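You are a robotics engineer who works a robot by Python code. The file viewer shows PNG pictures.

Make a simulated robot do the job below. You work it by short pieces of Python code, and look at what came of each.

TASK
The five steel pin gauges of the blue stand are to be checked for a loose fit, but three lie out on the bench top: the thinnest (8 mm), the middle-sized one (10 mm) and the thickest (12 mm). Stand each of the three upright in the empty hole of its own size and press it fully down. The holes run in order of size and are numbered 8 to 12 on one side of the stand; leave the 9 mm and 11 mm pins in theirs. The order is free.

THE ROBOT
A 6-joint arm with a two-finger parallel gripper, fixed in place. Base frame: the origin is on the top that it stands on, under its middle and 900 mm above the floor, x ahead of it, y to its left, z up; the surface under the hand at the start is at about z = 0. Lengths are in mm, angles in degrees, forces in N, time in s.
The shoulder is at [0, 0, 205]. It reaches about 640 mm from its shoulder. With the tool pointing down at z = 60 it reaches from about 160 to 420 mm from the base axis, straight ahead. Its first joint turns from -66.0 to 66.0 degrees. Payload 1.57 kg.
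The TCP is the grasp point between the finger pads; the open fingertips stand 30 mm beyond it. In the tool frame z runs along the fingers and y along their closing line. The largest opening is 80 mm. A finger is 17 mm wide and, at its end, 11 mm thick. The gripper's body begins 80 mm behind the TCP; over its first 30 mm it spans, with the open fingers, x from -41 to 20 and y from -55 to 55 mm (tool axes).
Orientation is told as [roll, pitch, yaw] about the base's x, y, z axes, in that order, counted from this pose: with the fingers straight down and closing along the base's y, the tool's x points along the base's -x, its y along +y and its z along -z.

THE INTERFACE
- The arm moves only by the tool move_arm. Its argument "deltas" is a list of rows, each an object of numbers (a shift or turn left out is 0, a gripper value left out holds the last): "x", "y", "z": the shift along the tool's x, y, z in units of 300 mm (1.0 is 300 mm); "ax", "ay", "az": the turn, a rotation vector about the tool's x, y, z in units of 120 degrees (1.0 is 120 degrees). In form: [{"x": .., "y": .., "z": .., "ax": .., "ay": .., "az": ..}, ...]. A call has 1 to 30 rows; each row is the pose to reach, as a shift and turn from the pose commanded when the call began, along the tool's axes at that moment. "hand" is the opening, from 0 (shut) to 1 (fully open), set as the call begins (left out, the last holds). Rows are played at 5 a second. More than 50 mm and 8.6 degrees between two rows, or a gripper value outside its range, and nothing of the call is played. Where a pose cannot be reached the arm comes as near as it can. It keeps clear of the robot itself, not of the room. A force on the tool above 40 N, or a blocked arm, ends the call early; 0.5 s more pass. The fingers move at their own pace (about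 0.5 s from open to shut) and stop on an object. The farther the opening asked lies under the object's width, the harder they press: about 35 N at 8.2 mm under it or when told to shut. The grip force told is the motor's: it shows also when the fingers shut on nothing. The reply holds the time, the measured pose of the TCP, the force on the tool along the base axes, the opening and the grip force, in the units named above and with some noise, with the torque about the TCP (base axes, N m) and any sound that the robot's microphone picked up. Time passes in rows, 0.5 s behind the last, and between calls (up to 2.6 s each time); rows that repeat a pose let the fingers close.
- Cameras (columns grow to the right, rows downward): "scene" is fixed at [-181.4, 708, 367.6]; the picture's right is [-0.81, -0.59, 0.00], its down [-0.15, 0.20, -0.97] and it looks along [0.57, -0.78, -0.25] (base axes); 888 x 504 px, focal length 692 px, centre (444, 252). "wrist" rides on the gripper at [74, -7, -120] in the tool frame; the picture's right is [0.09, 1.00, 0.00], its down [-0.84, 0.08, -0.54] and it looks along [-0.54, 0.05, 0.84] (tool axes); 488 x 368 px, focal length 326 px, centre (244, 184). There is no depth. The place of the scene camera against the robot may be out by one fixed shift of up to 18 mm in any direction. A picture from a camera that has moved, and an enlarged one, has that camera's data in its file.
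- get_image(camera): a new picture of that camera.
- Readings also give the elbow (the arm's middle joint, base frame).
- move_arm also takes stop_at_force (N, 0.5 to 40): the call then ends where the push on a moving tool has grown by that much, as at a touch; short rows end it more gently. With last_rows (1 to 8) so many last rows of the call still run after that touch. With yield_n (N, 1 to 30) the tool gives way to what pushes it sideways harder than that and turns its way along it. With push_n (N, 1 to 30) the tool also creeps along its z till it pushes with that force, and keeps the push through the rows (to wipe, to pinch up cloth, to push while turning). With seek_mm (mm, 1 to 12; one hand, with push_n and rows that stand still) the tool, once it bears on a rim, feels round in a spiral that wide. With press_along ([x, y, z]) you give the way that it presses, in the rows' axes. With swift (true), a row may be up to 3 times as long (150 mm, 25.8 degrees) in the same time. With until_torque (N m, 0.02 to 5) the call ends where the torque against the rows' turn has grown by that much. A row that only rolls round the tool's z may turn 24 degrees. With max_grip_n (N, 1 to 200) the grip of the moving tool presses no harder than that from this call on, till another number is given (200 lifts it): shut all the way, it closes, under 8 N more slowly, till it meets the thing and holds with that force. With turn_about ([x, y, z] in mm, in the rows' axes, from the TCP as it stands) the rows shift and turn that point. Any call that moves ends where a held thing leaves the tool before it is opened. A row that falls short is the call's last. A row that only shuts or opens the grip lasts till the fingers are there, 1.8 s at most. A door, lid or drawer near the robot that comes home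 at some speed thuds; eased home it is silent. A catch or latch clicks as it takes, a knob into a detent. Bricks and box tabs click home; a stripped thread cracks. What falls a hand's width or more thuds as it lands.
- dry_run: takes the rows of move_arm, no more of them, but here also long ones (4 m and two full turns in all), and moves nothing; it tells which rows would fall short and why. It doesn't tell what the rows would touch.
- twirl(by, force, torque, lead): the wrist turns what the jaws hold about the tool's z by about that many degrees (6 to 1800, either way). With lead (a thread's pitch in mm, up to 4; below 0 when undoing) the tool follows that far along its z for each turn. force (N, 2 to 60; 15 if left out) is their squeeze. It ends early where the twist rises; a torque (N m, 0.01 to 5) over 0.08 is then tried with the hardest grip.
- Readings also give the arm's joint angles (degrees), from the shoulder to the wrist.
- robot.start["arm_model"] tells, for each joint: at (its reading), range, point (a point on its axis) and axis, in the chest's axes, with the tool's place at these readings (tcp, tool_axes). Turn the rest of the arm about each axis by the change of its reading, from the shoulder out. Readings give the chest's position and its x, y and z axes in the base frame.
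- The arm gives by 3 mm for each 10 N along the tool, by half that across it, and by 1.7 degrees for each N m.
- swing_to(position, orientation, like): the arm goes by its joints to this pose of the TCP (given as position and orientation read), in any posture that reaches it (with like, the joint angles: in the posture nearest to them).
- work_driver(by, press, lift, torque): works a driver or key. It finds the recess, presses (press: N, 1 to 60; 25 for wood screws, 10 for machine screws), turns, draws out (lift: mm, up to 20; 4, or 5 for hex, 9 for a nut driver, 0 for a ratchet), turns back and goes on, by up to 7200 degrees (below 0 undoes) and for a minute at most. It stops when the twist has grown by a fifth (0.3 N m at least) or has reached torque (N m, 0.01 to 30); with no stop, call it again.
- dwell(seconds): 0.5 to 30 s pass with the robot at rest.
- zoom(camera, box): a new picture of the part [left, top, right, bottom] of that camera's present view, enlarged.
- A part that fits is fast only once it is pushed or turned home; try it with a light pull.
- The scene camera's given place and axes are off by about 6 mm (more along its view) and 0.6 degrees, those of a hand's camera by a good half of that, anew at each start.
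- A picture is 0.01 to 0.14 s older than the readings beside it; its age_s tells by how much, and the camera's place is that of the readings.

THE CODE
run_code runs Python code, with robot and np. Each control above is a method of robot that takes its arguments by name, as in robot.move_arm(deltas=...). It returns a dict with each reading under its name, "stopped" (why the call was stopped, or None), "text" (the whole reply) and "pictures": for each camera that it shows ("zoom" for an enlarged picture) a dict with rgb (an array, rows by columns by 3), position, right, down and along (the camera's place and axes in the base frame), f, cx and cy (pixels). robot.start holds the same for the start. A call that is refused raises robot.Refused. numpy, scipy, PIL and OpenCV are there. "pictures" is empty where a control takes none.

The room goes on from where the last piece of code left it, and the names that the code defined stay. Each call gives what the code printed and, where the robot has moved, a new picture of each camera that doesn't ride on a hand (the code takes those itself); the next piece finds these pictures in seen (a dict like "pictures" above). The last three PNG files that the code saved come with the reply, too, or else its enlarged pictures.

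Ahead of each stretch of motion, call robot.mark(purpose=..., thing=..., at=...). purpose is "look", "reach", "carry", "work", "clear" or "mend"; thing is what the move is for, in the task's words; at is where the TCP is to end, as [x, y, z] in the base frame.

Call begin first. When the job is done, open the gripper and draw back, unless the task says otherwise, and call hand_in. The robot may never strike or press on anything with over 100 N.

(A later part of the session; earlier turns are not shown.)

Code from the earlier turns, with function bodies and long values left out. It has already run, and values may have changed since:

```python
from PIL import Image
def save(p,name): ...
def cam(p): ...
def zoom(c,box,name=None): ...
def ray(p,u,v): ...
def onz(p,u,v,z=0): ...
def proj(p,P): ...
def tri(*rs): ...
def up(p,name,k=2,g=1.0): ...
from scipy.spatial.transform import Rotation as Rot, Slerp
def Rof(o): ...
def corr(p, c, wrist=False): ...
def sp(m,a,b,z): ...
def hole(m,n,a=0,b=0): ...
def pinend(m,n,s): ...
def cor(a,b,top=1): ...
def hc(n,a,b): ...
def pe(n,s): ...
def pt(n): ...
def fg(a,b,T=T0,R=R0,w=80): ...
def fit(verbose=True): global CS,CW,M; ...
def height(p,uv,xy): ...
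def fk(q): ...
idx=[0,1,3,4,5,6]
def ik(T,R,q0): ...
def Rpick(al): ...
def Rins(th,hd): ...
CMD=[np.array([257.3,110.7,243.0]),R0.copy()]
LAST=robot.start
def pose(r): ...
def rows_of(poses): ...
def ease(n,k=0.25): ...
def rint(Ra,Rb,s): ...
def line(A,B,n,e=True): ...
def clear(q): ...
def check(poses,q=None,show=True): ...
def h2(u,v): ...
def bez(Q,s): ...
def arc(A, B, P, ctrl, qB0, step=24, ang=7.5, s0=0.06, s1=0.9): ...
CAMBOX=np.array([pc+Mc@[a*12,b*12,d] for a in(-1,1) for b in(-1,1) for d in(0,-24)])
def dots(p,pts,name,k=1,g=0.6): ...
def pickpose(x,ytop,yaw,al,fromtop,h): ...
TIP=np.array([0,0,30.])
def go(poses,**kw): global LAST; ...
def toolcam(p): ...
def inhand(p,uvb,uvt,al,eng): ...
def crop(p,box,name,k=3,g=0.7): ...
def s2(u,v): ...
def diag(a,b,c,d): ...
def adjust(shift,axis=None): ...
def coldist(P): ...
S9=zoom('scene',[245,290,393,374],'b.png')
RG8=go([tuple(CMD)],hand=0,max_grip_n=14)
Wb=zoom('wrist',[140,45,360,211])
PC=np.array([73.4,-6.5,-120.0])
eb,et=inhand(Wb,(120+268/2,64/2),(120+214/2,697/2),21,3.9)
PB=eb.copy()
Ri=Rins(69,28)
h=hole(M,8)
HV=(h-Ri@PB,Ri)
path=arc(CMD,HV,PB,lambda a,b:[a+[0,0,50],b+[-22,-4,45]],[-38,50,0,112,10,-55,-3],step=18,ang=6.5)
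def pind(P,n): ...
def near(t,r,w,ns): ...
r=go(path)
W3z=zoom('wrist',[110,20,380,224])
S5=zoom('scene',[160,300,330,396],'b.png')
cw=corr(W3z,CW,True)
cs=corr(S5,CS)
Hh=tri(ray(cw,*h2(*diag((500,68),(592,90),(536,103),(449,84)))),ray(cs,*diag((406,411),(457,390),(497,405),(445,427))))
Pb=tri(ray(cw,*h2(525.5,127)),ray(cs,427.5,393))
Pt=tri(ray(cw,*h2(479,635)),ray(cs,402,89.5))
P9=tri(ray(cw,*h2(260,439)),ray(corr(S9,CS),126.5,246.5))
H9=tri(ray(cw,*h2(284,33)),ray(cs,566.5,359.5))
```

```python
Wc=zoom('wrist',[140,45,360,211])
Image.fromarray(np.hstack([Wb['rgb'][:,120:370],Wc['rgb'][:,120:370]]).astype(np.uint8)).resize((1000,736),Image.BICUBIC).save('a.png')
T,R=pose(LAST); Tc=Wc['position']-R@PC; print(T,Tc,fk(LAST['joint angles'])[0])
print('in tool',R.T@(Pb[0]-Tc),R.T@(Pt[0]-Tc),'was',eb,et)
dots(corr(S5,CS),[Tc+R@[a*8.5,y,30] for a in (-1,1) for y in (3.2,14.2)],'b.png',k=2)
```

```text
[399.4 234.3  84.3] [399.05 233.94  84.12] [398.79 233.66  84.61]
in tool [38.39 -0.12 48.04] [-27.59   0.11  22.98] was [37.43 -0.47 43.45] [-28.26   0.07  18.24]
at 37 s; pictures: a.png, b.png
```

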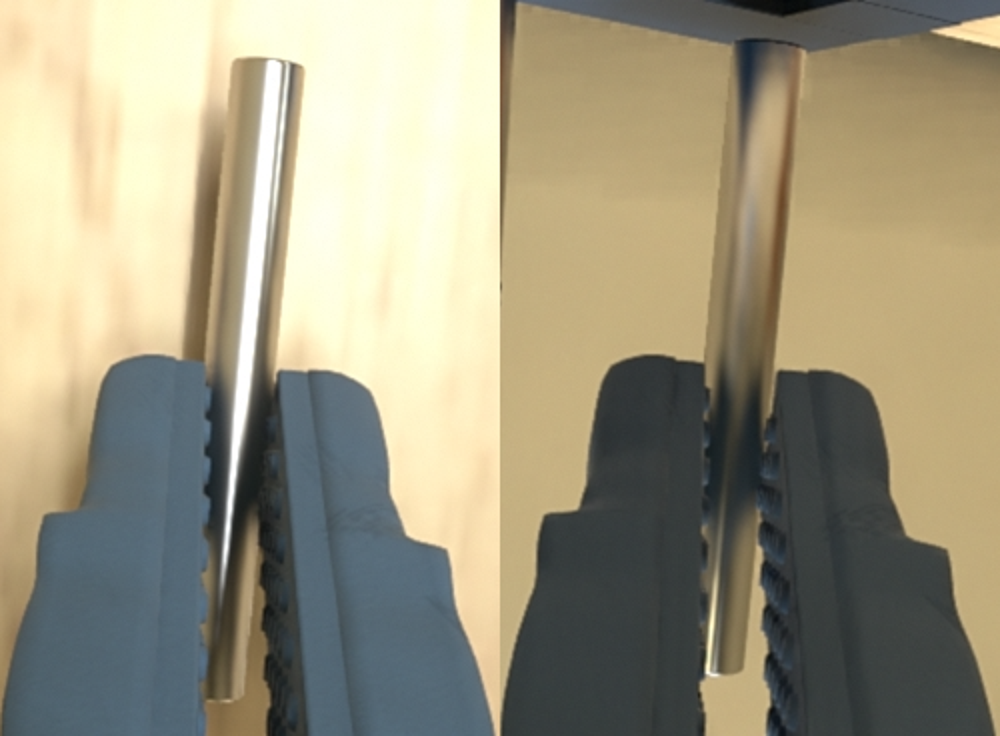

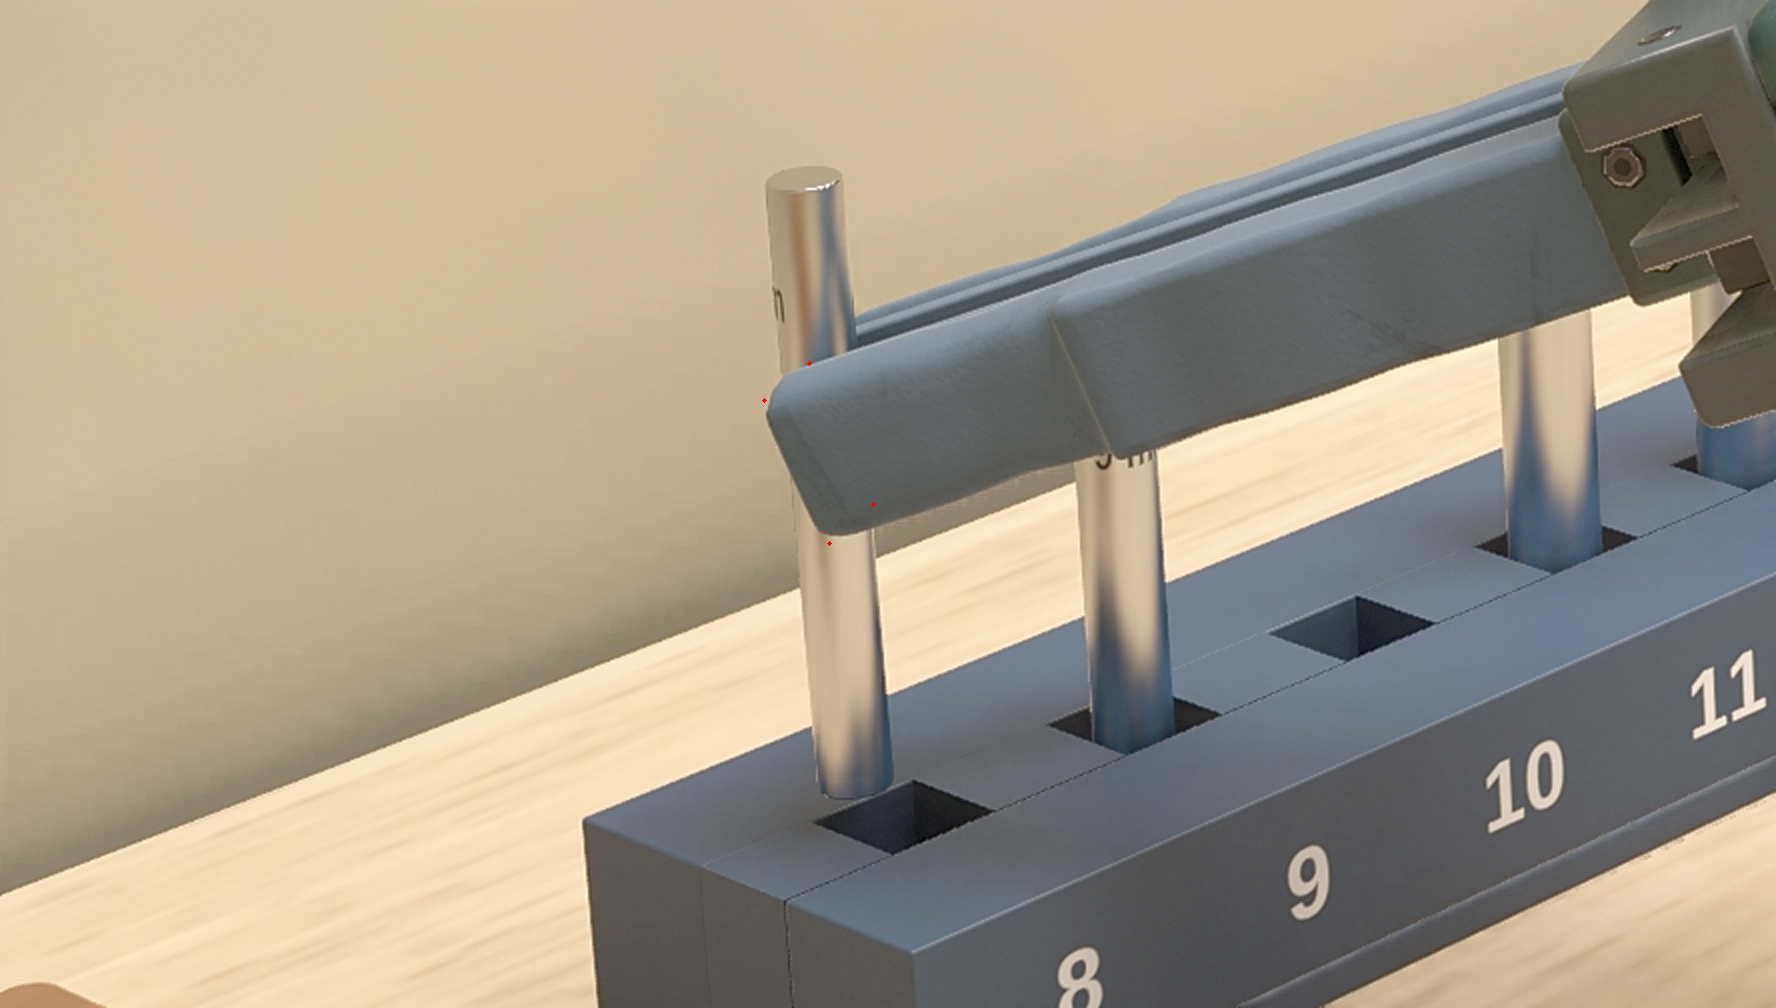

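```python
poses=[adjust([-3.6,-2.6,dz]) for dz in (-2,-11,-19.5,-25,-27.8)]
robot.mark(purpose='work',thing='8 mm pin gauge',at=poses[-1][0].round(1).tolist())
r=go(poses)
W3z=zoom('wrist',[110,20,380,224]); up(W3z,'a.png',2,0.7)
S5=zoom('scene',[160,300,330,396],'b.png')
```

```text
clock: 38.7 | position: [395.3, 229.1, 57.2] | orientation: [0.1, -69.1, 27.7] | contact_force: [0.3, -1.0, 1.5] | moment: [-0.01, -0.06, -0.01] | grip_width: 6.4 | grip_force: 28.1 | joint angles: [-40.7, 54.1, 0.0, 112.7, 14.5, -56.4, -3.4]
err [-0.24 -0.31  1.49] [ 0.08 -0.07 -0.21]
at 39 s; pictures: scene, a.png, b.png
```

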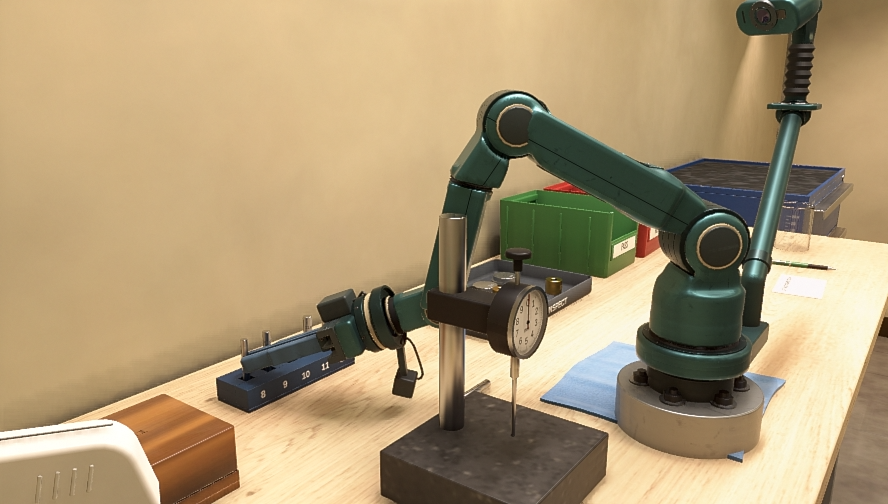

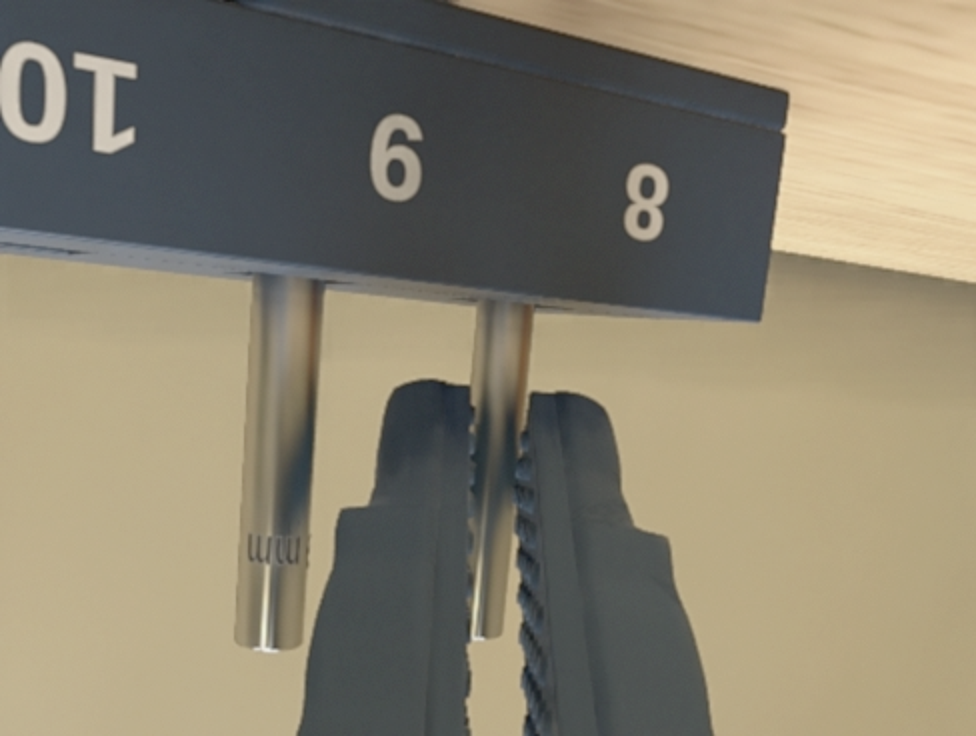

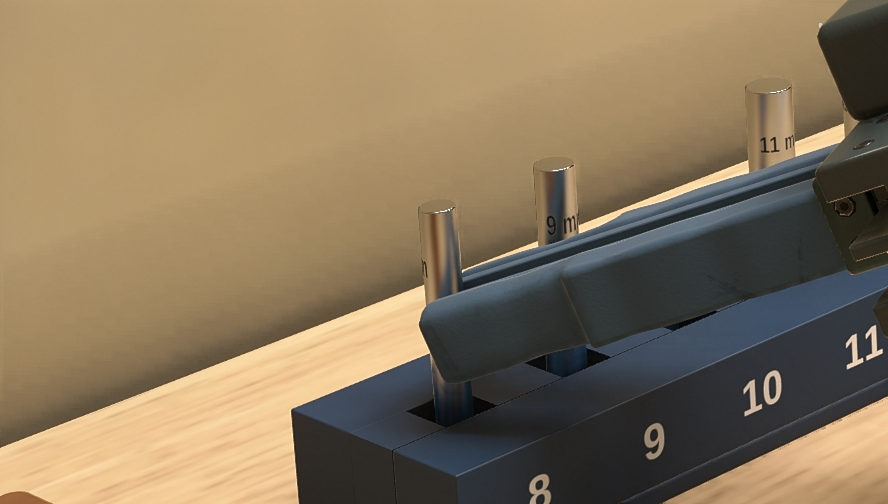

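```python
cw=corr(W3z,CW,True); cs=corr(S5,CS)
print('8',tri(ray(cw,*h2(479,636)),ray(cs,437,206)),'9',tri(ray(cw,*h2(268,645)),ray(cs,554,162.5)))
def armpts(q):
    t,R,pts=fk(q); fe=clear(q)[1]; ax=(fe-pts[4])/np.linalg.norm(fe-pts[4]); lat=(fe-pts[5]); lat-=ax*(lat@ax); lat/=np.linalg.norm(lat); nn=np.cross(ax,lat)
    return [pts[4]+ax*s+lat*a+nn*b for s in np.linspace(0,151,20) for a,b in [(19,0),(17,17),(17,-17),(-17,17),(-17,-17),(0,18),(0,-18)]]
def gap(q): return min(coldist(p) for p in armpts(q))
print('gap at pick 8',gap(np.array(RG8['joint angles'])))
for al,ft in ((19,22),(20,22),(20,24),(21,24),(21,26),(22,28)):
    G=pickpose(M['x10'],M['y10']+35,0,al,ft,0); q,e=ik(*G,[-45,35,0,115,-20,48,-28])
    pb=G[1].T@(np.array([M['x10'],M['y10']-35,5])-G[0]); Ri=Rins(90-al,18); h=hole(M,10); h[2]=4.3
    print(al,ft,q[idx].round(1),'gap %.1f'%gap(q),'cam %.1f'%(min((h-Ri@pb+Ri@p)[2] for p in CAMBOX)+0.5))
S8=zoom('scene',[330,340,478,424]); T,R=pose(LAST); dots(corr(S8,CS),[T+R@p for p in CAMBOX]+[(T+R@p)*[1,1,0] for p in CAMBOX[[1,5]]],'a.png'); print(min((T+R@p)[2] for p in CAMBOX))
```

```text
8 (array([423.66, 244.15,  74.4 ]), [np.float64(0.6256573487763095), np.float64(0.6256573487763888)]) 9 (array([424.11, 211.72,  74.26]), [np.float64(0.5513186771521689), np.float64(0.5513186771521891)])
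gap at pick 8 30.20640795720378
19 22 [-45.6  33.7 115.5 -18.4  46.1 -29.8] gap 12.1 cam 5.3
20 22 [-46.2  34.4 114.7 -18.8  47.2 -29. ] gap 9.4 cam 8.6
20 24 [-45.9  34.2 115.2 -19.   46.9 -29.1] gap 10.6 cam 6.6
21 24 [-46.5  34.9 114.4 -19.4  48.  -28.3] gap 7.9 cam 9.9
21 26 [-46.2  34.6 114.9 -19.6  47.7 -28.4] gap 9.1 cam 7.9
22 28 [-46.4  35.1 114.6 -20.2  48.4 -27.7] gap 7.8 cam 9.3
13.248155597080661
at 39 s; pictures: a.png
```

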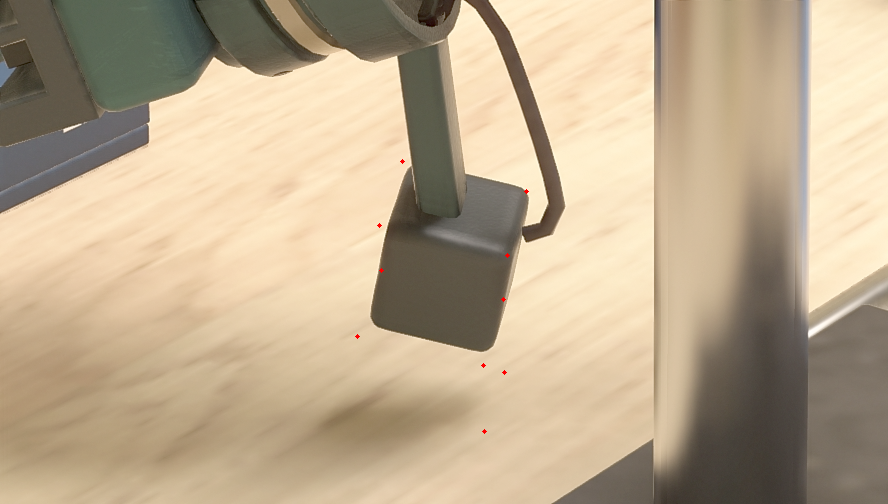

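```python
def pick10(h):
    T,R=pickpose(M['x10'],M['y10']+35,0,20,24,h); Ry=Rot.from_euler('y',1.5,degrees=True).as_matrix(); c=np.array([M['x10'],0,5.])
    return c+Ry@(T-c),Ry@R
G=pick10(-1.0); HOV=(G[0]+[0.3,0,15],G[1]); print(G[0])
zt=CMD[1][:,2].copy()
path=arc(CMD,HOV,TIP,lambda a,b:[a-zt*70,b+[25,-35,40]],[-45,35,0,115,-20,48,-28],s0=0.12,s1=0.95,ang=7.8,step=26); check(path,show=False)
q=np.array(LAST['joint angles'])
for t,r in path+[G]:
    q,e=ik(t,r,q); print('tip',(t+r@TIP).round(0),'cam',(t+r@[96,-7,-134]).round(0),q[idx].round(0),'gap %.0f'%gap(q),'fe',clear(q)[1].round(0),'pin9',near(t,r,14,(9,)))
```

```text
[220.73  98.93  30.09]
every row is in reach
tip [414. 239.  47.] cam [252. 144.  19.] [-41.  53. 115.  14. -56.  -3.] gap 36 fe [196. 168. 140.] pin9 [5]
tip [403. 231.  51.] cam [240. 135.  27.] [-41.  50. 120.  14. -56.  -3.] gap 37 fe [187. 161. 149.] pin9 [5]
tip [386. 217.  55.] cam [224. 120.  40.] [-41.  45. 126.  14. -55.  -4.] gap 42 fe [174. 150. 163.] pin9 [22]
tip [367. 200.  57.] cam [206.  98.  60.] [-39.  37. 132.  12. -49.  -5.] gap 53 fe [166. 135. 185.] pin9 [46]
tip [348. 181.  58.] cam [193.  74.  83.] [-37.  30. 136.   9. -38.  -8.] gap 64 fe [162. 121. 209.] pin9 [71]
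tip [331. 164.  57.] cam [185.  52. 105.] [-34.  23. 138.   6. -27. -11.] gap 74 fe [161. 110. 229.] pin9 [92]
tip [316. 149.  56.] cam [181.  34. 124.] [-32.  19. 138.   3. -16. -14.] gap 81 fe [164. 104. 245.] pin9 [111]
tip [303. 137.  55.] cam [181.  20. 142.] [-31.  16. 136.  -0.  -5. -17.] gap 84 fe [167. 101. 258.] pin9 [127]
tip [292. 126.  53.] cam [183.  11. 158.] [-31.  14. 134.  -3.   4. -20.] gap 85 fe [172. 102. 268.] pin9 [141]
tip [282. 116.  51.] cam [188.   5. 173.] [-31.  14. 131.  -6.  13. -22.] gap 83 fe [177. 106. 275.] pin9 [153]
tip [273. 108.  48.] cam [195.   3. 186.] [-32.  15. 128.  -8.  21. -24.] gap 80 fe [183. 113. 279.] pin9 [164]
tip [264. 101.  45.] cam [202.   4. 197.] [-33.  16. 125. -10.  28. -26.] gap 74 fe [189. 123. 280.] pin9 [174]
tip [255.  95.  42.] cam [210.   8. 206.] [-35.  19. 122. -12.  35. -28.] gap 65 fe [194. 134. 278.] pin9 [183]
tip [247.  89.  39.] cam [218.  16. 212.] [-37.  22. 119. -13.  41. -30.] gap 55 fe [197. 148. 274.] pin9 [188]
tip [239.  86.  34.] cam [226.  27. 215.] [-39.  25. 116. -15.  46. -32.] gap 45 fe [200. 163. 266.] pin9 [192]
tip [231.  84.  29.] cam [231.  38. 214.] [-42.  28. 114. -16.  50. -33.] gap 34 fe [199. 177. 256.] pin9 [193]
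tip [224.  85.  22.] cam [233.  48. 208.] [-44.  31. 113. -17.  52. -33.] gap 24 fe [195. 187. 245.] pin9 [195]
tip [220.  89.  17.] cam [232.  55. 204.] [-45.  33. 112. -17.  52. -33.] gap 18 fe [192. 193. 239.] pin9 [196]
tip [220.  89.   2.] cam [232.  55. 189.] [-45.  35. 113. -17.  48. -32.] gap 15 fe [191. 192. 225.] pin9 [196]
at 39 s; pictures: scene
```

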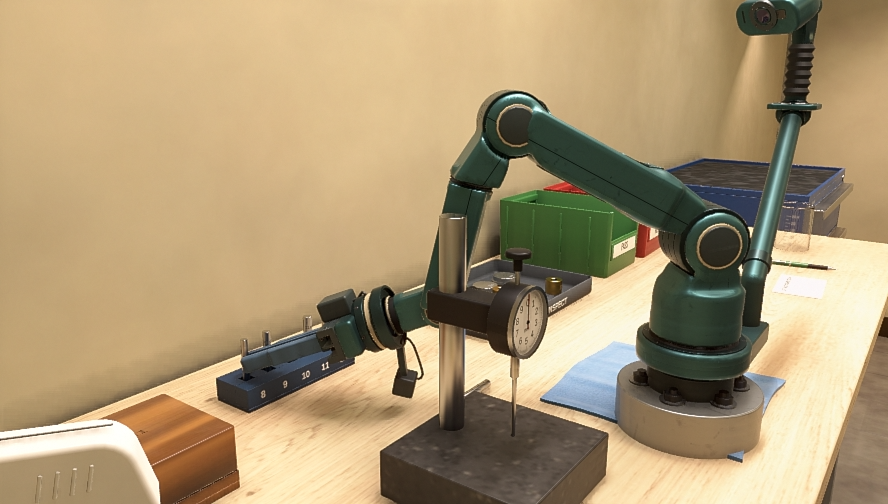

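```python
path=arc(CMD,HOV,TIP,lambda a,b:[a-zt*45,a-zt*90,b+[25,-35,35]],[-45,35,0,115,-20,48,-28],s0=0.14,s1=0.96,ang=7.8,step=26)
q=np.array(LAST['joint angles']); gs=[]
for t,r in path:
    q,e=ik(t,r,q); gs.append((round(gap(q)),near(t,r,14,(9,))[0],round(q[3]),round((t+r@TIP)[2])))
print(gs); d=robot.dry_run(deltas=rows_of(path))['text']; print(d)
robot.mark(purpose='clear',thing='8 mm pin gauge',at=CMD[0].round(1).tolist())
r=go([tuple(CMD)],hand=0.175)
if r['grip_width']>12.5 and r['grip_width']<17 and min(g[0] for g in gs)>=15 and 'every row' in d:
    robot.mark(purpose='reach',thing='10 mm pin gauge',at=G[0].round(1).tolist())
    r=go(path)
W2=zoom('wrist',[140,45,360,211]); up(W2,'a.png')
S9=zoom('scene',[200,295,380,397],'b.png')
S2=zoom('scene',[340,140,560,300],'c.png')
print([2*proj(corr(W2,CW,True),pinend(M,10,s)) for s in (-1,1)])
```

```text
[(36, 5, 115, 47), (36, 6, 120, 52), (41, 21, 126, 57), (52, 41, 131, 61), (61, 60, 133, 62), (68, 77, 133, 62), (73, 93, 132, 61), (75, 108, 131, 59), (77, 122, 129, 57), (76, 135, 127, 55), (73, 148, 124, 52), (69, 161, 122, 49), (62, 173, 119, 45), (54, 181, 117, 41), (44, 188, 115, 35), (34, 192, 113, 29), (24, 195, 113, 21), (18, 196, 112, 17)]
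every row is in reach
clock: 39.3 | position: [395.6, 228.5, 56.2] | orientation: [0.1, -69.1, 27.7] | contact_force: [0.5, -1.2, 0.6] | mean force: [-0.37, -0.1, 0.7] | moment: [0.02, 0.03, 0.02] | grip_width: 14.5 | grip_force: 0.1 | joint angles: [-40.7, 54.5, 0.0, 112.7, 14.5, -56.6, -3.4]
err [ 0.06 -0.91  0.49] [ 0.08 -0.07 -0.21]
clock: 43.4 | position: [220.4, 101.7, 45.2] | orientation: [1.3, 20.1, 90.3] | contact_force: [-0.9, 1.5, 0.2] | moment: [-0.01, -0.04, -0.01] | grip_width: 14.5 | grip_force: 0.1 | joint angles: [-45.5, 32.5, 0.0, 112.2, -16.5, 52.0, -32.5]
err [-0.63  2.77  0.11] [-0.11 -0.28 -0.14]
[array([493.57,  67.48]), array([442.66, 649.74])]
at 43 s; pictures: scene, a.png, b.png, c.png
```

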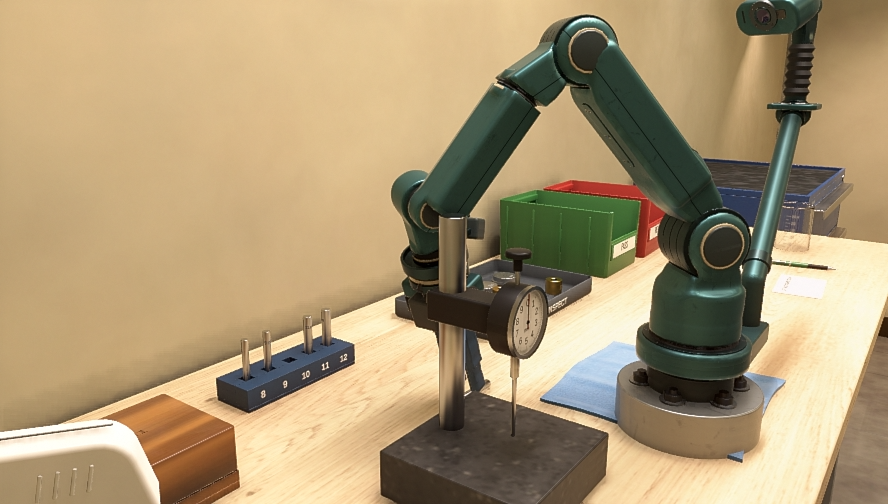

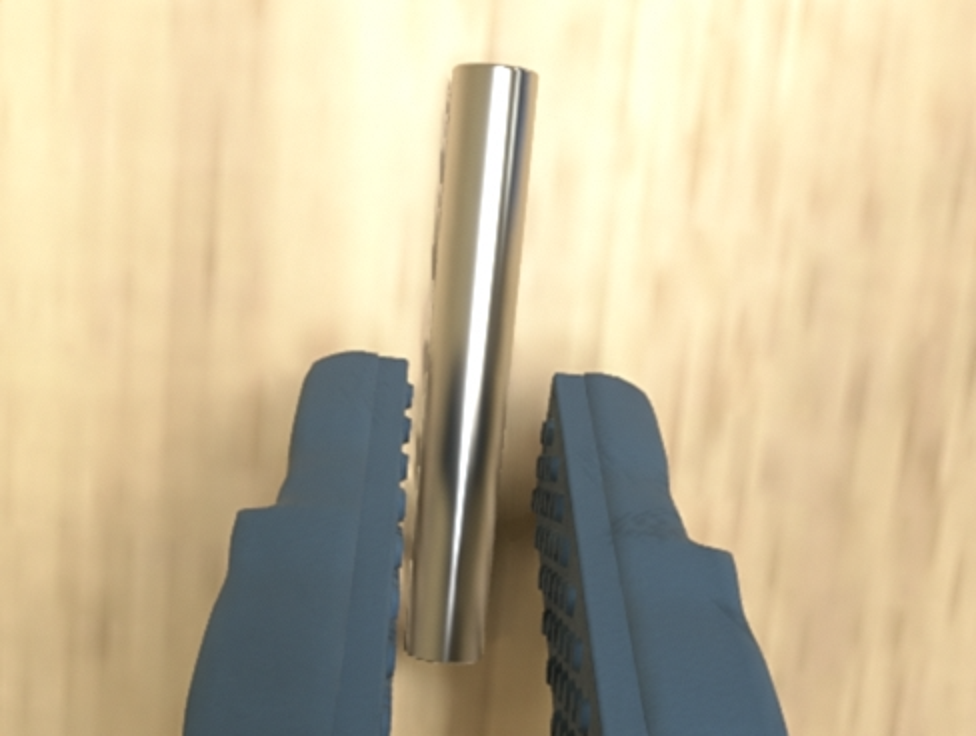

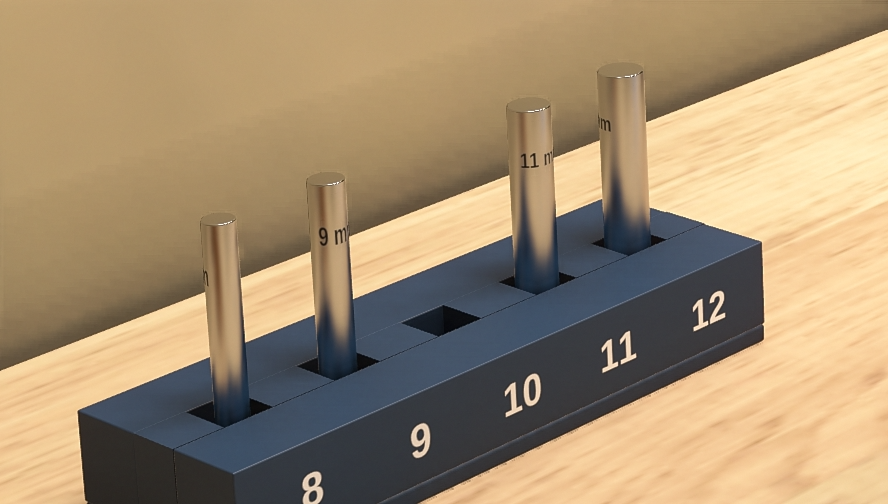

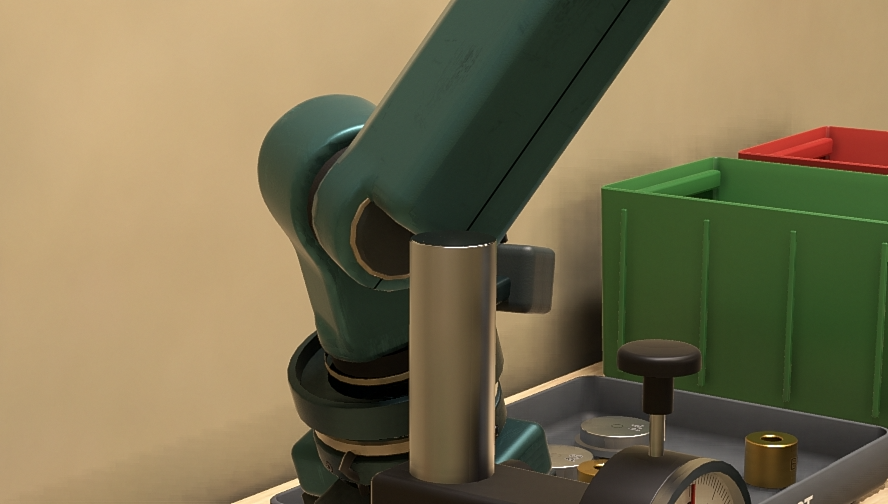

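```python
r=go(line(CMD,G,5),stop_at_force=3,hand=0.23); print(CMD[0])
S2=zoom('scene',[400,340,548,424],'c.png')
W2=zoom('wrist',[140,45,360,211]); up(W2,'a.png')
```

```text
clock: 45.3 | position: [220.4, 99.3, 31.8] | orientation: [1.5, 20.0, 90.4] | contact_force: [0.3, 0.0, 0.6] | moment: [0.0, 0.03, 0.0] | grip_width: 18.2 | grip_force: 0.1 | joint angles: [-45.2, 35.0, 0.0, 113.0, -17.4, 48.7, -31.5] | stopped in row 5: the force on the tool changed by as much as was asked; the commanded pose now lies on the row's line, as far along as the tool got
err [-0.33  0.37  1.71] [-0.01 -0.09 -0.11]
[220.77  98.93  31.79]
at 45 s; pictures: scene, c.png, a.png
```

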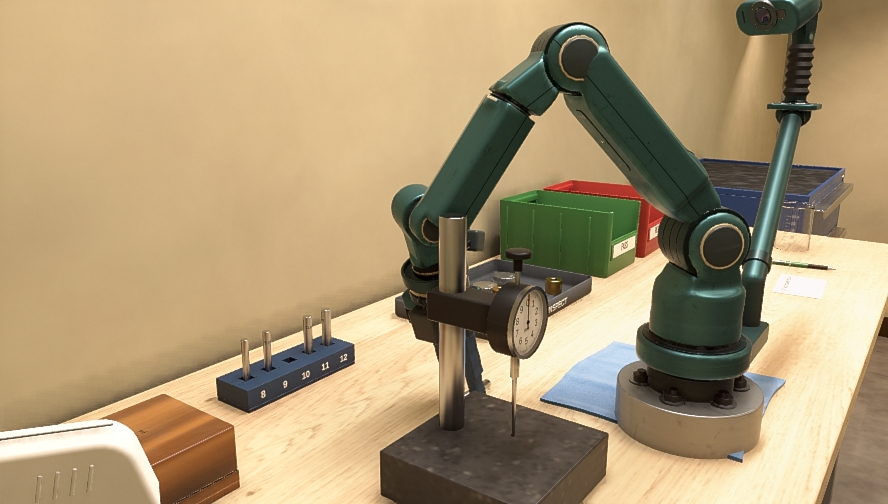

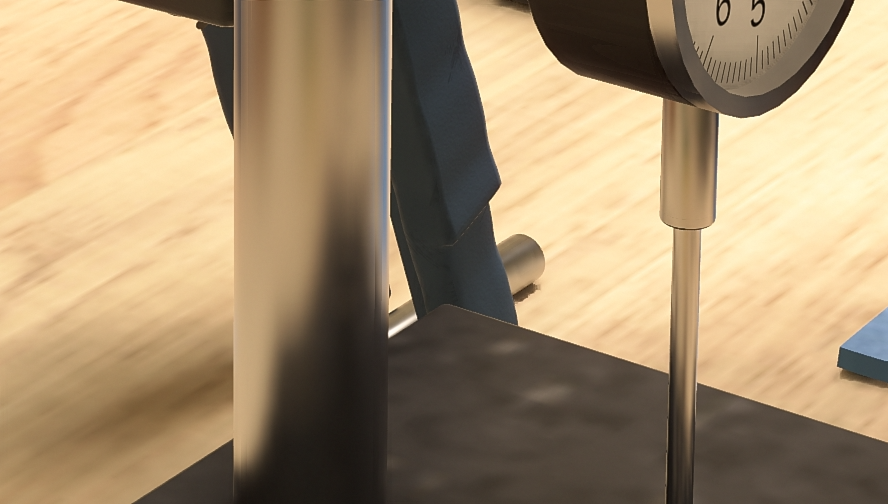

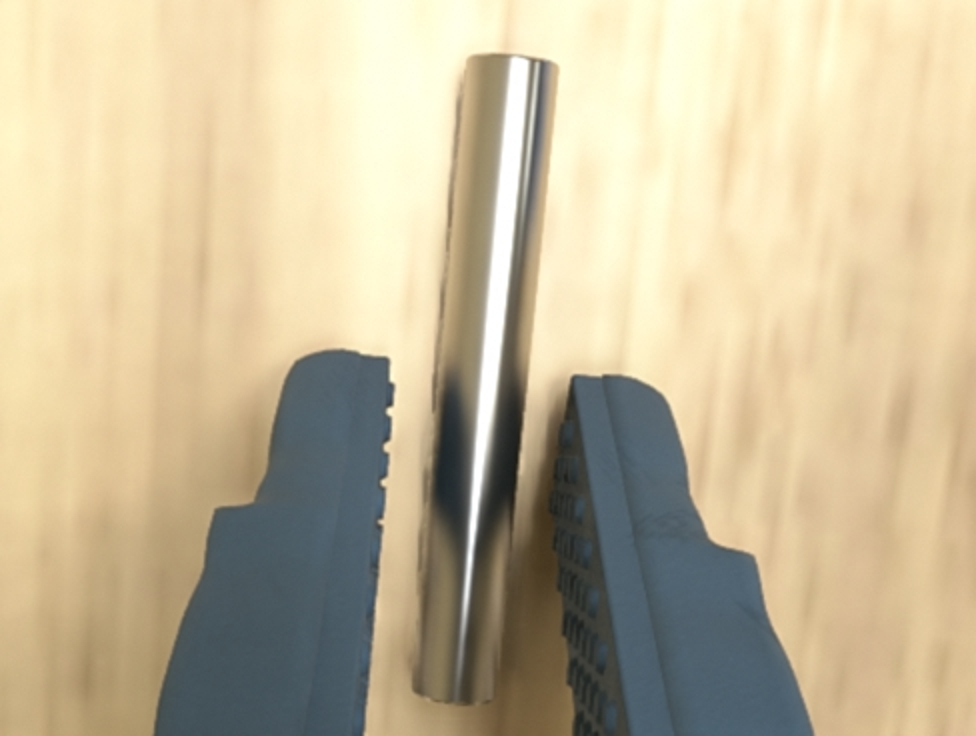

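```python
RG10=go([tuple(CMD)],hand=5.5/80,max_grip_n=200)
Wa=zoom('wrist',[140,45,360,211]); up(Wa,'a.png')
```

```text
clock: 45.8 | position: [220.4, 99.3, 31.8] | orientation: [1.5, 19.9, 90.4] | contact_force: [0.3, 0.0, 0.7] | mean force: [-0.15, -0.12, 0.02] | moment: [0.01, 0.04, 0.0] | grip_width: 8.7 | grip_force: 13.2 | joint angles: [-45.2, 35.0, 0.0, 113.0, -17.4, 48.7, -31.5]
err [-0.37  0.37  0.01] [ 0.09 -0.09 -0.11]
at 46 s; pictures: scene, a.png
```

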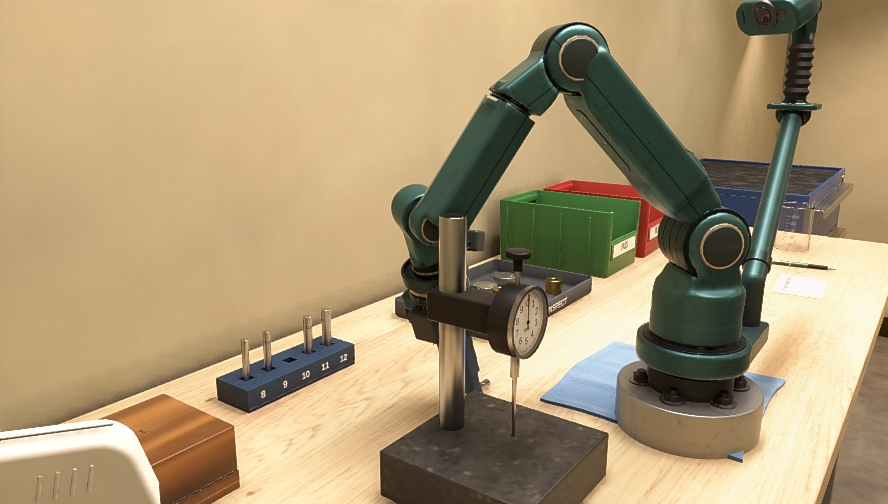

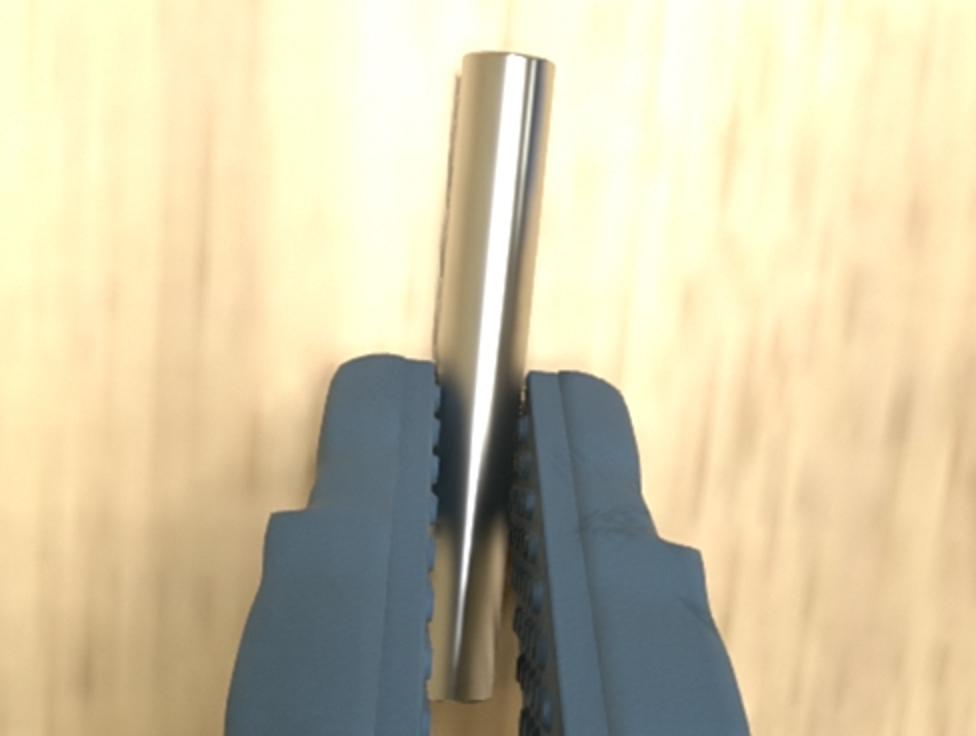

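```python
eb,et=inhand(Wa,h2(509,59),h2(453,696),20,4.5); PB=eb.copy(); PB[1]=0
Ri=Rins(70,14); h=hole(M,10); h[2]=27+7; HV=(h-Ri@PB-np.array([0.8,1.2,0]),Ri)
robot.mark(purpose='carry',thing='10 mm pin gauge',at=(HV[0]-[0,0,30]).round(1).tolist())
r=go(line(CMD,(CMD[0]+[1,-1,12],CMD[1]),3,False))
Wb=zoom('wrist',[140,45,360,211]); Sb=zoom('scene',[400,340,548,424],'b.png')
Image.fromarray(np.hstack([Wa['rgb'][:,120:370],Wb['rgb'][:,120:370]]).astype(np.uint8)).resize((1000,736),Image.BICUBIC).save('a.png')
path=arc(CMD,HV,PB,lambda a,b:[a+[5,0,50],b+[-45,-11,35]],[-35,48,0,120,20,-60,-3],step=19,ang=6.5,s1=0.85); print(len(path)); check(path,show=False)
q=np.array(LAST['joint angles'])
for t,r in path+[(HV[0]-[0,0,30],Ri)]:
    q,e=ik(t,r,q); print('pin',(t+r@PB).round(0),'cam',(t+r@[96,-7,-134]).round(0),q[idx].round(0),'gap %.0f'%gap(q),'fingers',near(t,r,9,(9,11)),'pin',round(pind(t+r@PB,11)-5))
```

```text
ends [array([38.2 , -0.49, 42.21]), array([-28.03,  -0.07,  18.1 ])] len 70.48988284210496
clock: 47.0 | position: [222.7, 100.1, 43.6] | orientation: [1.5, 19.9, 90.4] | contact_force: [-0.2, -0.4, -0.5] | moment: [0.0, -0.01, 0.01] | grip_width: 8.7 | grip_force: 13.4 | joint angles: [-45.0, 32.8, 0.0, 112.1, -16.7, 51.5, -32.8]
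err [ 0.93  2.17 -0.19] [ 0.09 -0.09 -0.11]
24
every row is in reach
pin [222.  48.  21.] cam [232.  52. 207.] [-45.  31. 113. -17.  51. -33.] gap 19 fingers [198, 177] pin 214
pin [225.  50.  28.] cam [231.  49. 214.] [-44.  29. 113. -17.  51. -33.] gap 21 fingers [197, 175] pin 211
pin [229.  53.  33.] cam [228.  42. 219.] [-43.  26. 115. -16.  50. -33.] gap 27 fingers [195, 171] pin 206
pin [234.  56.  37.] cam [224.  33. 221.] [-41.  23. 116. -15.  47. -32.] gap 37 fingers [192, 166] pin 200
pin [239.  60.  41.] cam [218.  23. 222.] [-39.  20. 118. -13.  43. -31.] gap 49 fingers [188, 160] pin 194
pin [244.  63.  44.] cam [212.  15. 220.] [-37.  17. 120. -12.  39. -30.] gap 61 fingers [184, 155] pin 188
pin [249.  67.  46.] cam [206.   9. 217.] [-35.  14. 122. -10.  35. -29.] gap 72 fingers [177, 148] pin 181
pin [254.  71.  48.] cam [199.   3. 212.] [-33.  12. 124.  -8.  31. -28.] gap 81 fingers [171, 141] pin 175
pin [260.  76.  50.] cam [193.   0. 206.] [-32.  10. 127.  -6.  26. -27.] gap 88 fingers [165, 134] pin 168
pin [267.  80.  52.] cam [187.  -1. 198.] [-30.   8. 129.  -4.  21. -26.] gap 95 fingers [159, 127] pin 160
pin [273.  85.  53.] cam [181.  -1. 190.] [-29.   7. 131.  -1.  15. -25.] gap 99 fingers [154, 120] pin 152
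pin [281.  90.  55.] cam [176.   2. 180.] [-28.   7. 134.   1.   9. -23.] gap 102 fingers [148, 114] pin 143
pin [289.  96.  56.] cam [173.   7. 170.] [-28.   7. 136.   4.   2. -22.] gap 103 fingers [143, 107] pin 134
pin [297. 103.  57.] cam [170.  14. 158.] [-28.   7. 138.   7.  -5. -20.] gap 102 fingers [135, 100] pin 123
pin [308. 110.  58.] cam [169.  24. 146.] [-29.   9. 140.  11. -13. -18.] gap 98 fingers [125, 92] pin 111
pin [319. 118.  58.] cam [171.  36. 133.] [-31.  12. 141.  14. -21. -16.] gap 92 fingers [113, 83] pin 97
pin [333. 128.  58.] cam [175.  52. 118.] [-34.  16. 141.  19. -31. -14.] gap 84 fingers [100, 72] pin 82
pin [350. 139.  56.] cam [183.  70. 101.] [-37.  23. 139.  23. -41. -11.] gap 71 fingers [84, 59] pin 63
pin [368. 151.  54.] cam [195.  89.  82.] [-40.  30. 136.  27. -50.  -9.] gap 56 fingers [66, 45] pin 44
pin [386. 162.  50.] cam [210. 106.  66.] [-41.  37. 131.  29. -56.  -8.] gap 44 fingers [49, 28] pin 29
pin [400. 170.  46.] cam [223. 116.  56.] [-41.  41. 126.  30. -57.  -8.] gap 39 fingers [34, 15] pin 21
pin [411. 175.  41.] cam [234. 122.  49.] [-41.  43. 122.  30. -57.  -8.] gap 35 fingers [23, 9] pin 19
pin [418. 178.  37.] cam [240. 126.  43.] [-40.  46. 120.  30. -57.  -8.] gap 35 fingers [17, 9] pin 20
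pin [422. 179.  34.] cam [244. 128.  40.] [-40.  47. 118.  30. -57.  -8.] gap 35 fingers [15, 9] pin 20
pin [422. 179.   4.] cam [244. 128.  10.] [-40.  55. 116.  28. -62.  -5.] gap 35 fingers [13, 9] pin 20
at 47 s; pictures: scene, b.png, a.png
```

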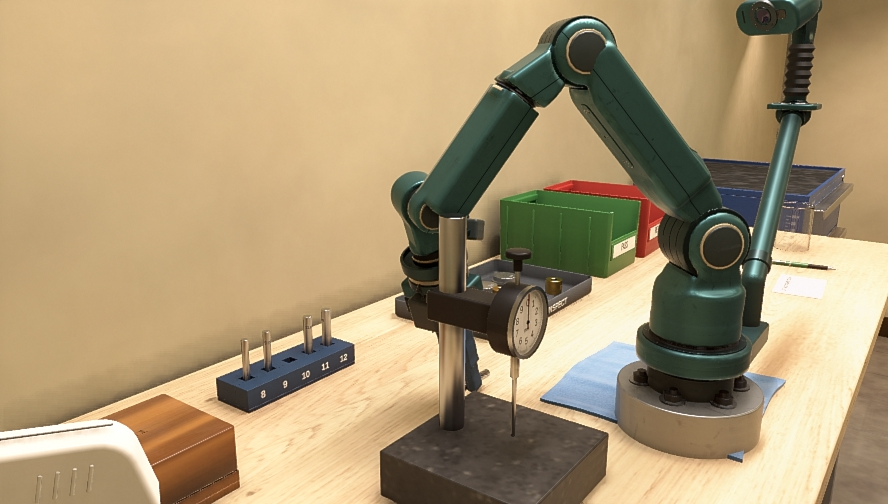

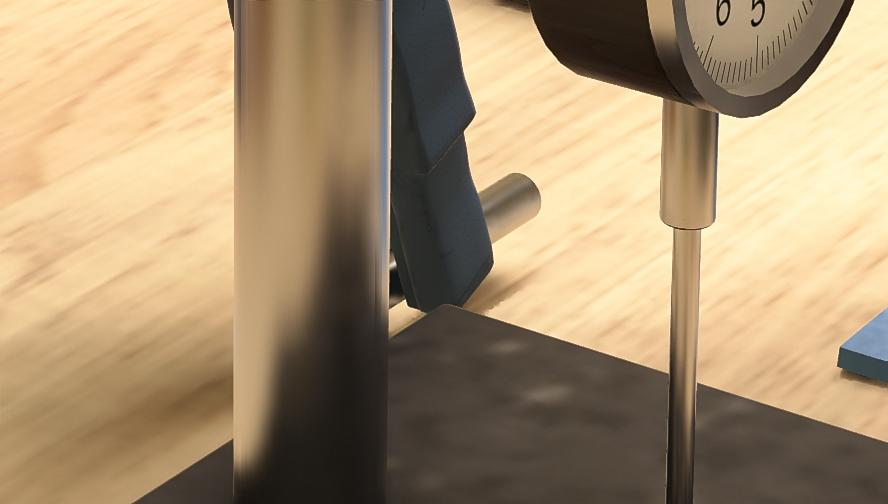

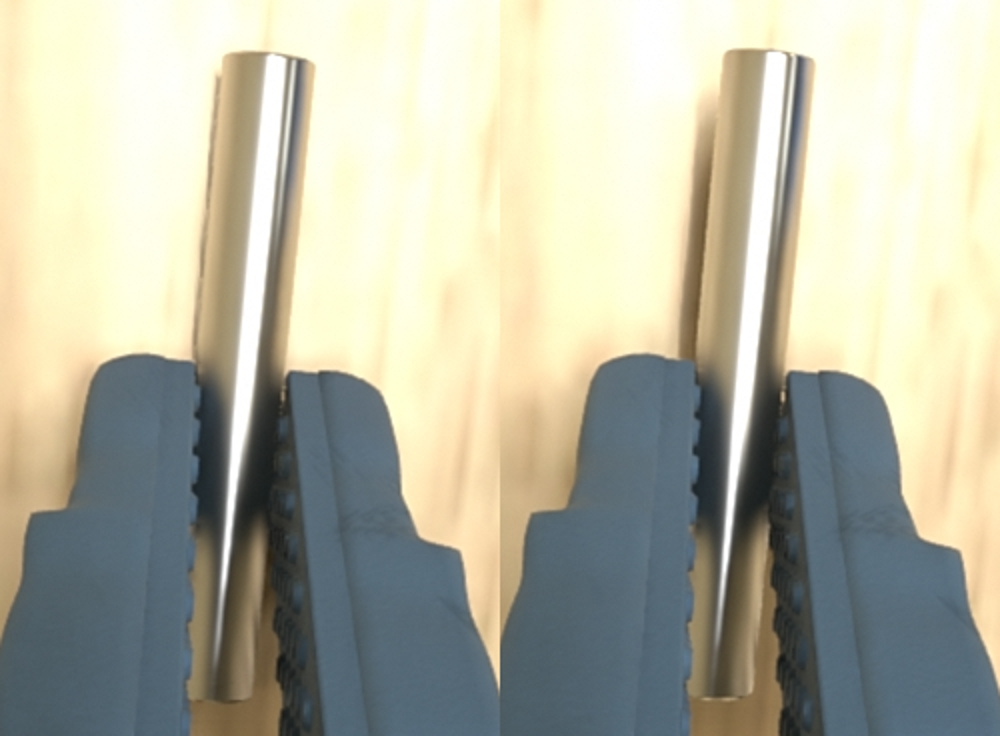

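```python
Ri=Rins(70,17); h=hole(M,10); h[2]=27+8; HV=(h-Ri@PB-np.array([1.2,1.0,0]),Ri)
path=arc(CMD,HV,PB,lambda a,b:[a+[8,0,48],b+[-45,-12,32]],[-35,48,0,120,20,-60,-3],step=21,ang=7.0,s1=0.85)
q=np.array(LAST['joint angles']); gs=[]
for t,r in path:
    q,e=ik(t,r,q); gs.append((round(gap(q)),min(near(t,r,9,(9,11))),round(q[3]),round((t+r@PB)[2])))
print(gs); d=robot.dry_run(deltas=rows_of(path))['text']; print(d)
if 'every row' in d and min(g[0] for g in gs)>=16 and min(g[1] for g in gs)>=8:
    r=go(path)
W3z=zoom('wrist',[110,20,380,224]); up(W3z,'a.png',2,0.7)
S5=zoom('scene',[205,285,375,381],'b.png')
```

```text
[(19, 176, 113, 22), (22, 173, 113, 29), (30, 169, 115, 34), (41, 163, 117, 38), (53, 157, 119, 41), (65, 150, 121, 44), (75, 142, 124, 46), (84, 134, 126, 49), (91, 127, 129, 50), (97, 120, 132, 52), (100, 113, 134, 53), (102, 105, 137, 55), (101, 97, 139, 56), (98, 89, 141, 56), (92, 78, 142, 57), (84, 66, 142, 56), (72, 52, 140, 55), (59, 34, 135, 51), (51, 18, 130, 47), (48, 10, 125, 42), (47, 9, 122, 38), (47, 9, 121, 35)]
every row is in reach
clock: 51.8 | position: [395.9, 171.6, 84.8] | orientation: [-0.2, -70.2, 17.2] | contact_force: [0.2, -0.4, 0.0] | moment: [0.03, -0.03, -0.01] | grip_width: 8.6 | grip_force: 14.3 | joint angles: [-38.1, 46.5, 0.0, 120.9, 23.3, -58.5, -5.3]
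err [-0.44 -0.16 -0.54] [-0.01 -0.21  0.01]
at 52 s; pictures: scene, a.png, b.png
```

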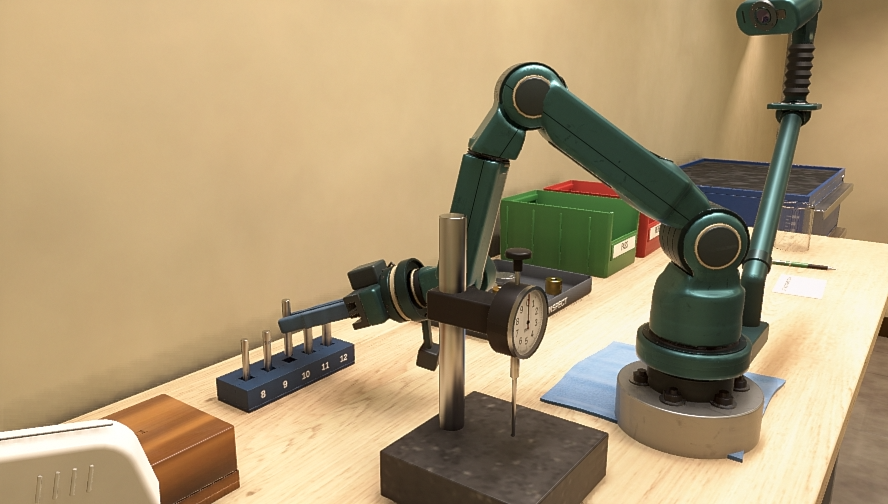

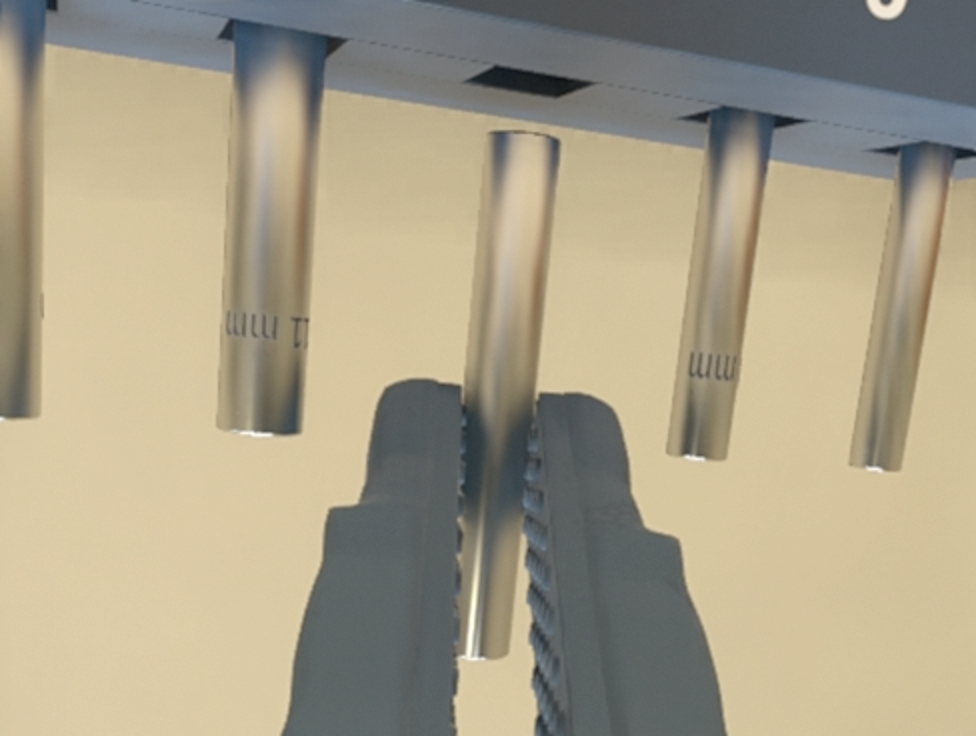

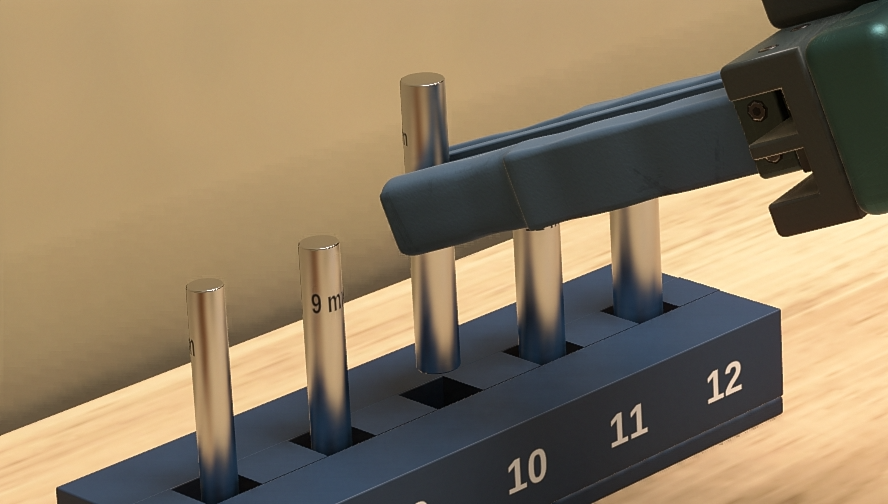

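```python
cw=corr(W3z,CW,True); cs=corr(S5,CS)
Hh=tri(ray(cw,*h2(*diag((497,65),(596,83),(556,98),(464,82)))),ray(cs,*diag((399,394),(443,376),(483,390),(440,409))))
Pb=tri(ray(cw,*h2(524,136)),ray(cs,438.5,366.5)); Pt=tri(ray(cw,*h2(480,655)),ray(cs,422,79))
off=Pb[0]-Hh[0]; ax=Pt[0]-Pb[0]; print(Hh,Pb,Pt,sep='\n'); print('offset',off,'axis',ax)
if np.abs(off[:2]).max()<1.5 and np.abs(ax[:2]).max()<1.5:
    A=adjust([-off[0],-off[1],-4],ax); B=adjust([-off[0],-off[1],-off[2]-23-2.5],ax)
    print('cam low',min((B[0]+B[1]@p)[2] for p in CAMBOX))
    robot.mark(purpose='work',thing='10 mm pin gauge',at=(B[0]+[0,0,2.5]).round(1).tolist())
    r=go([A]+line(A,B,7,False),stop_at_force=6)
    if r['stopped']: CMD[0]=np.r_[B[0][:2],r['position'][2]]; CMD[1]=B[1].copy()
W3z=zoom('wrist',[110,20,380,224]); up(W3z,'a.png',2,0.7)
S5=zoom('scene',[205,285,375,381],'b.png')
```

```text
(array([423.5 , 179.96,  26.91]), [np.float64(0.3602785004704686), np.float64(0.3602785004704775)])
(array([423.76, 180.2 ,  33.42]), [np.float64(0.4488946526851925), np.float64(0.4488946526851316)])
(array([422.61, 180.74, 104.67]), [np.float64(0.865125234212623), np.float64(0.865125234212525)])
offset [0.25 0.24 6.51] axis [-1.14  0.54 71.25]
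cam low 9.343018951431091
clock: 53.8 | position: [398.0, 171.1, 53.8] | orientation: [2.0, -69.7, 14.7] | contact_force: [1.5, 0.2, 2.5] | moment: [0.04, -0.15, 0.01] | grip_width: 8.6 | grip_force: 14.0 | joint angles: [-38.0, 53.8, 0.0, 118.1, 22.4, -62.2, -2.5]
err [ 1.1  -0.03  0.13] [ 0.14 -0.44 -0.43]
at 54 s; pictures: scene, a.png, b.png
```

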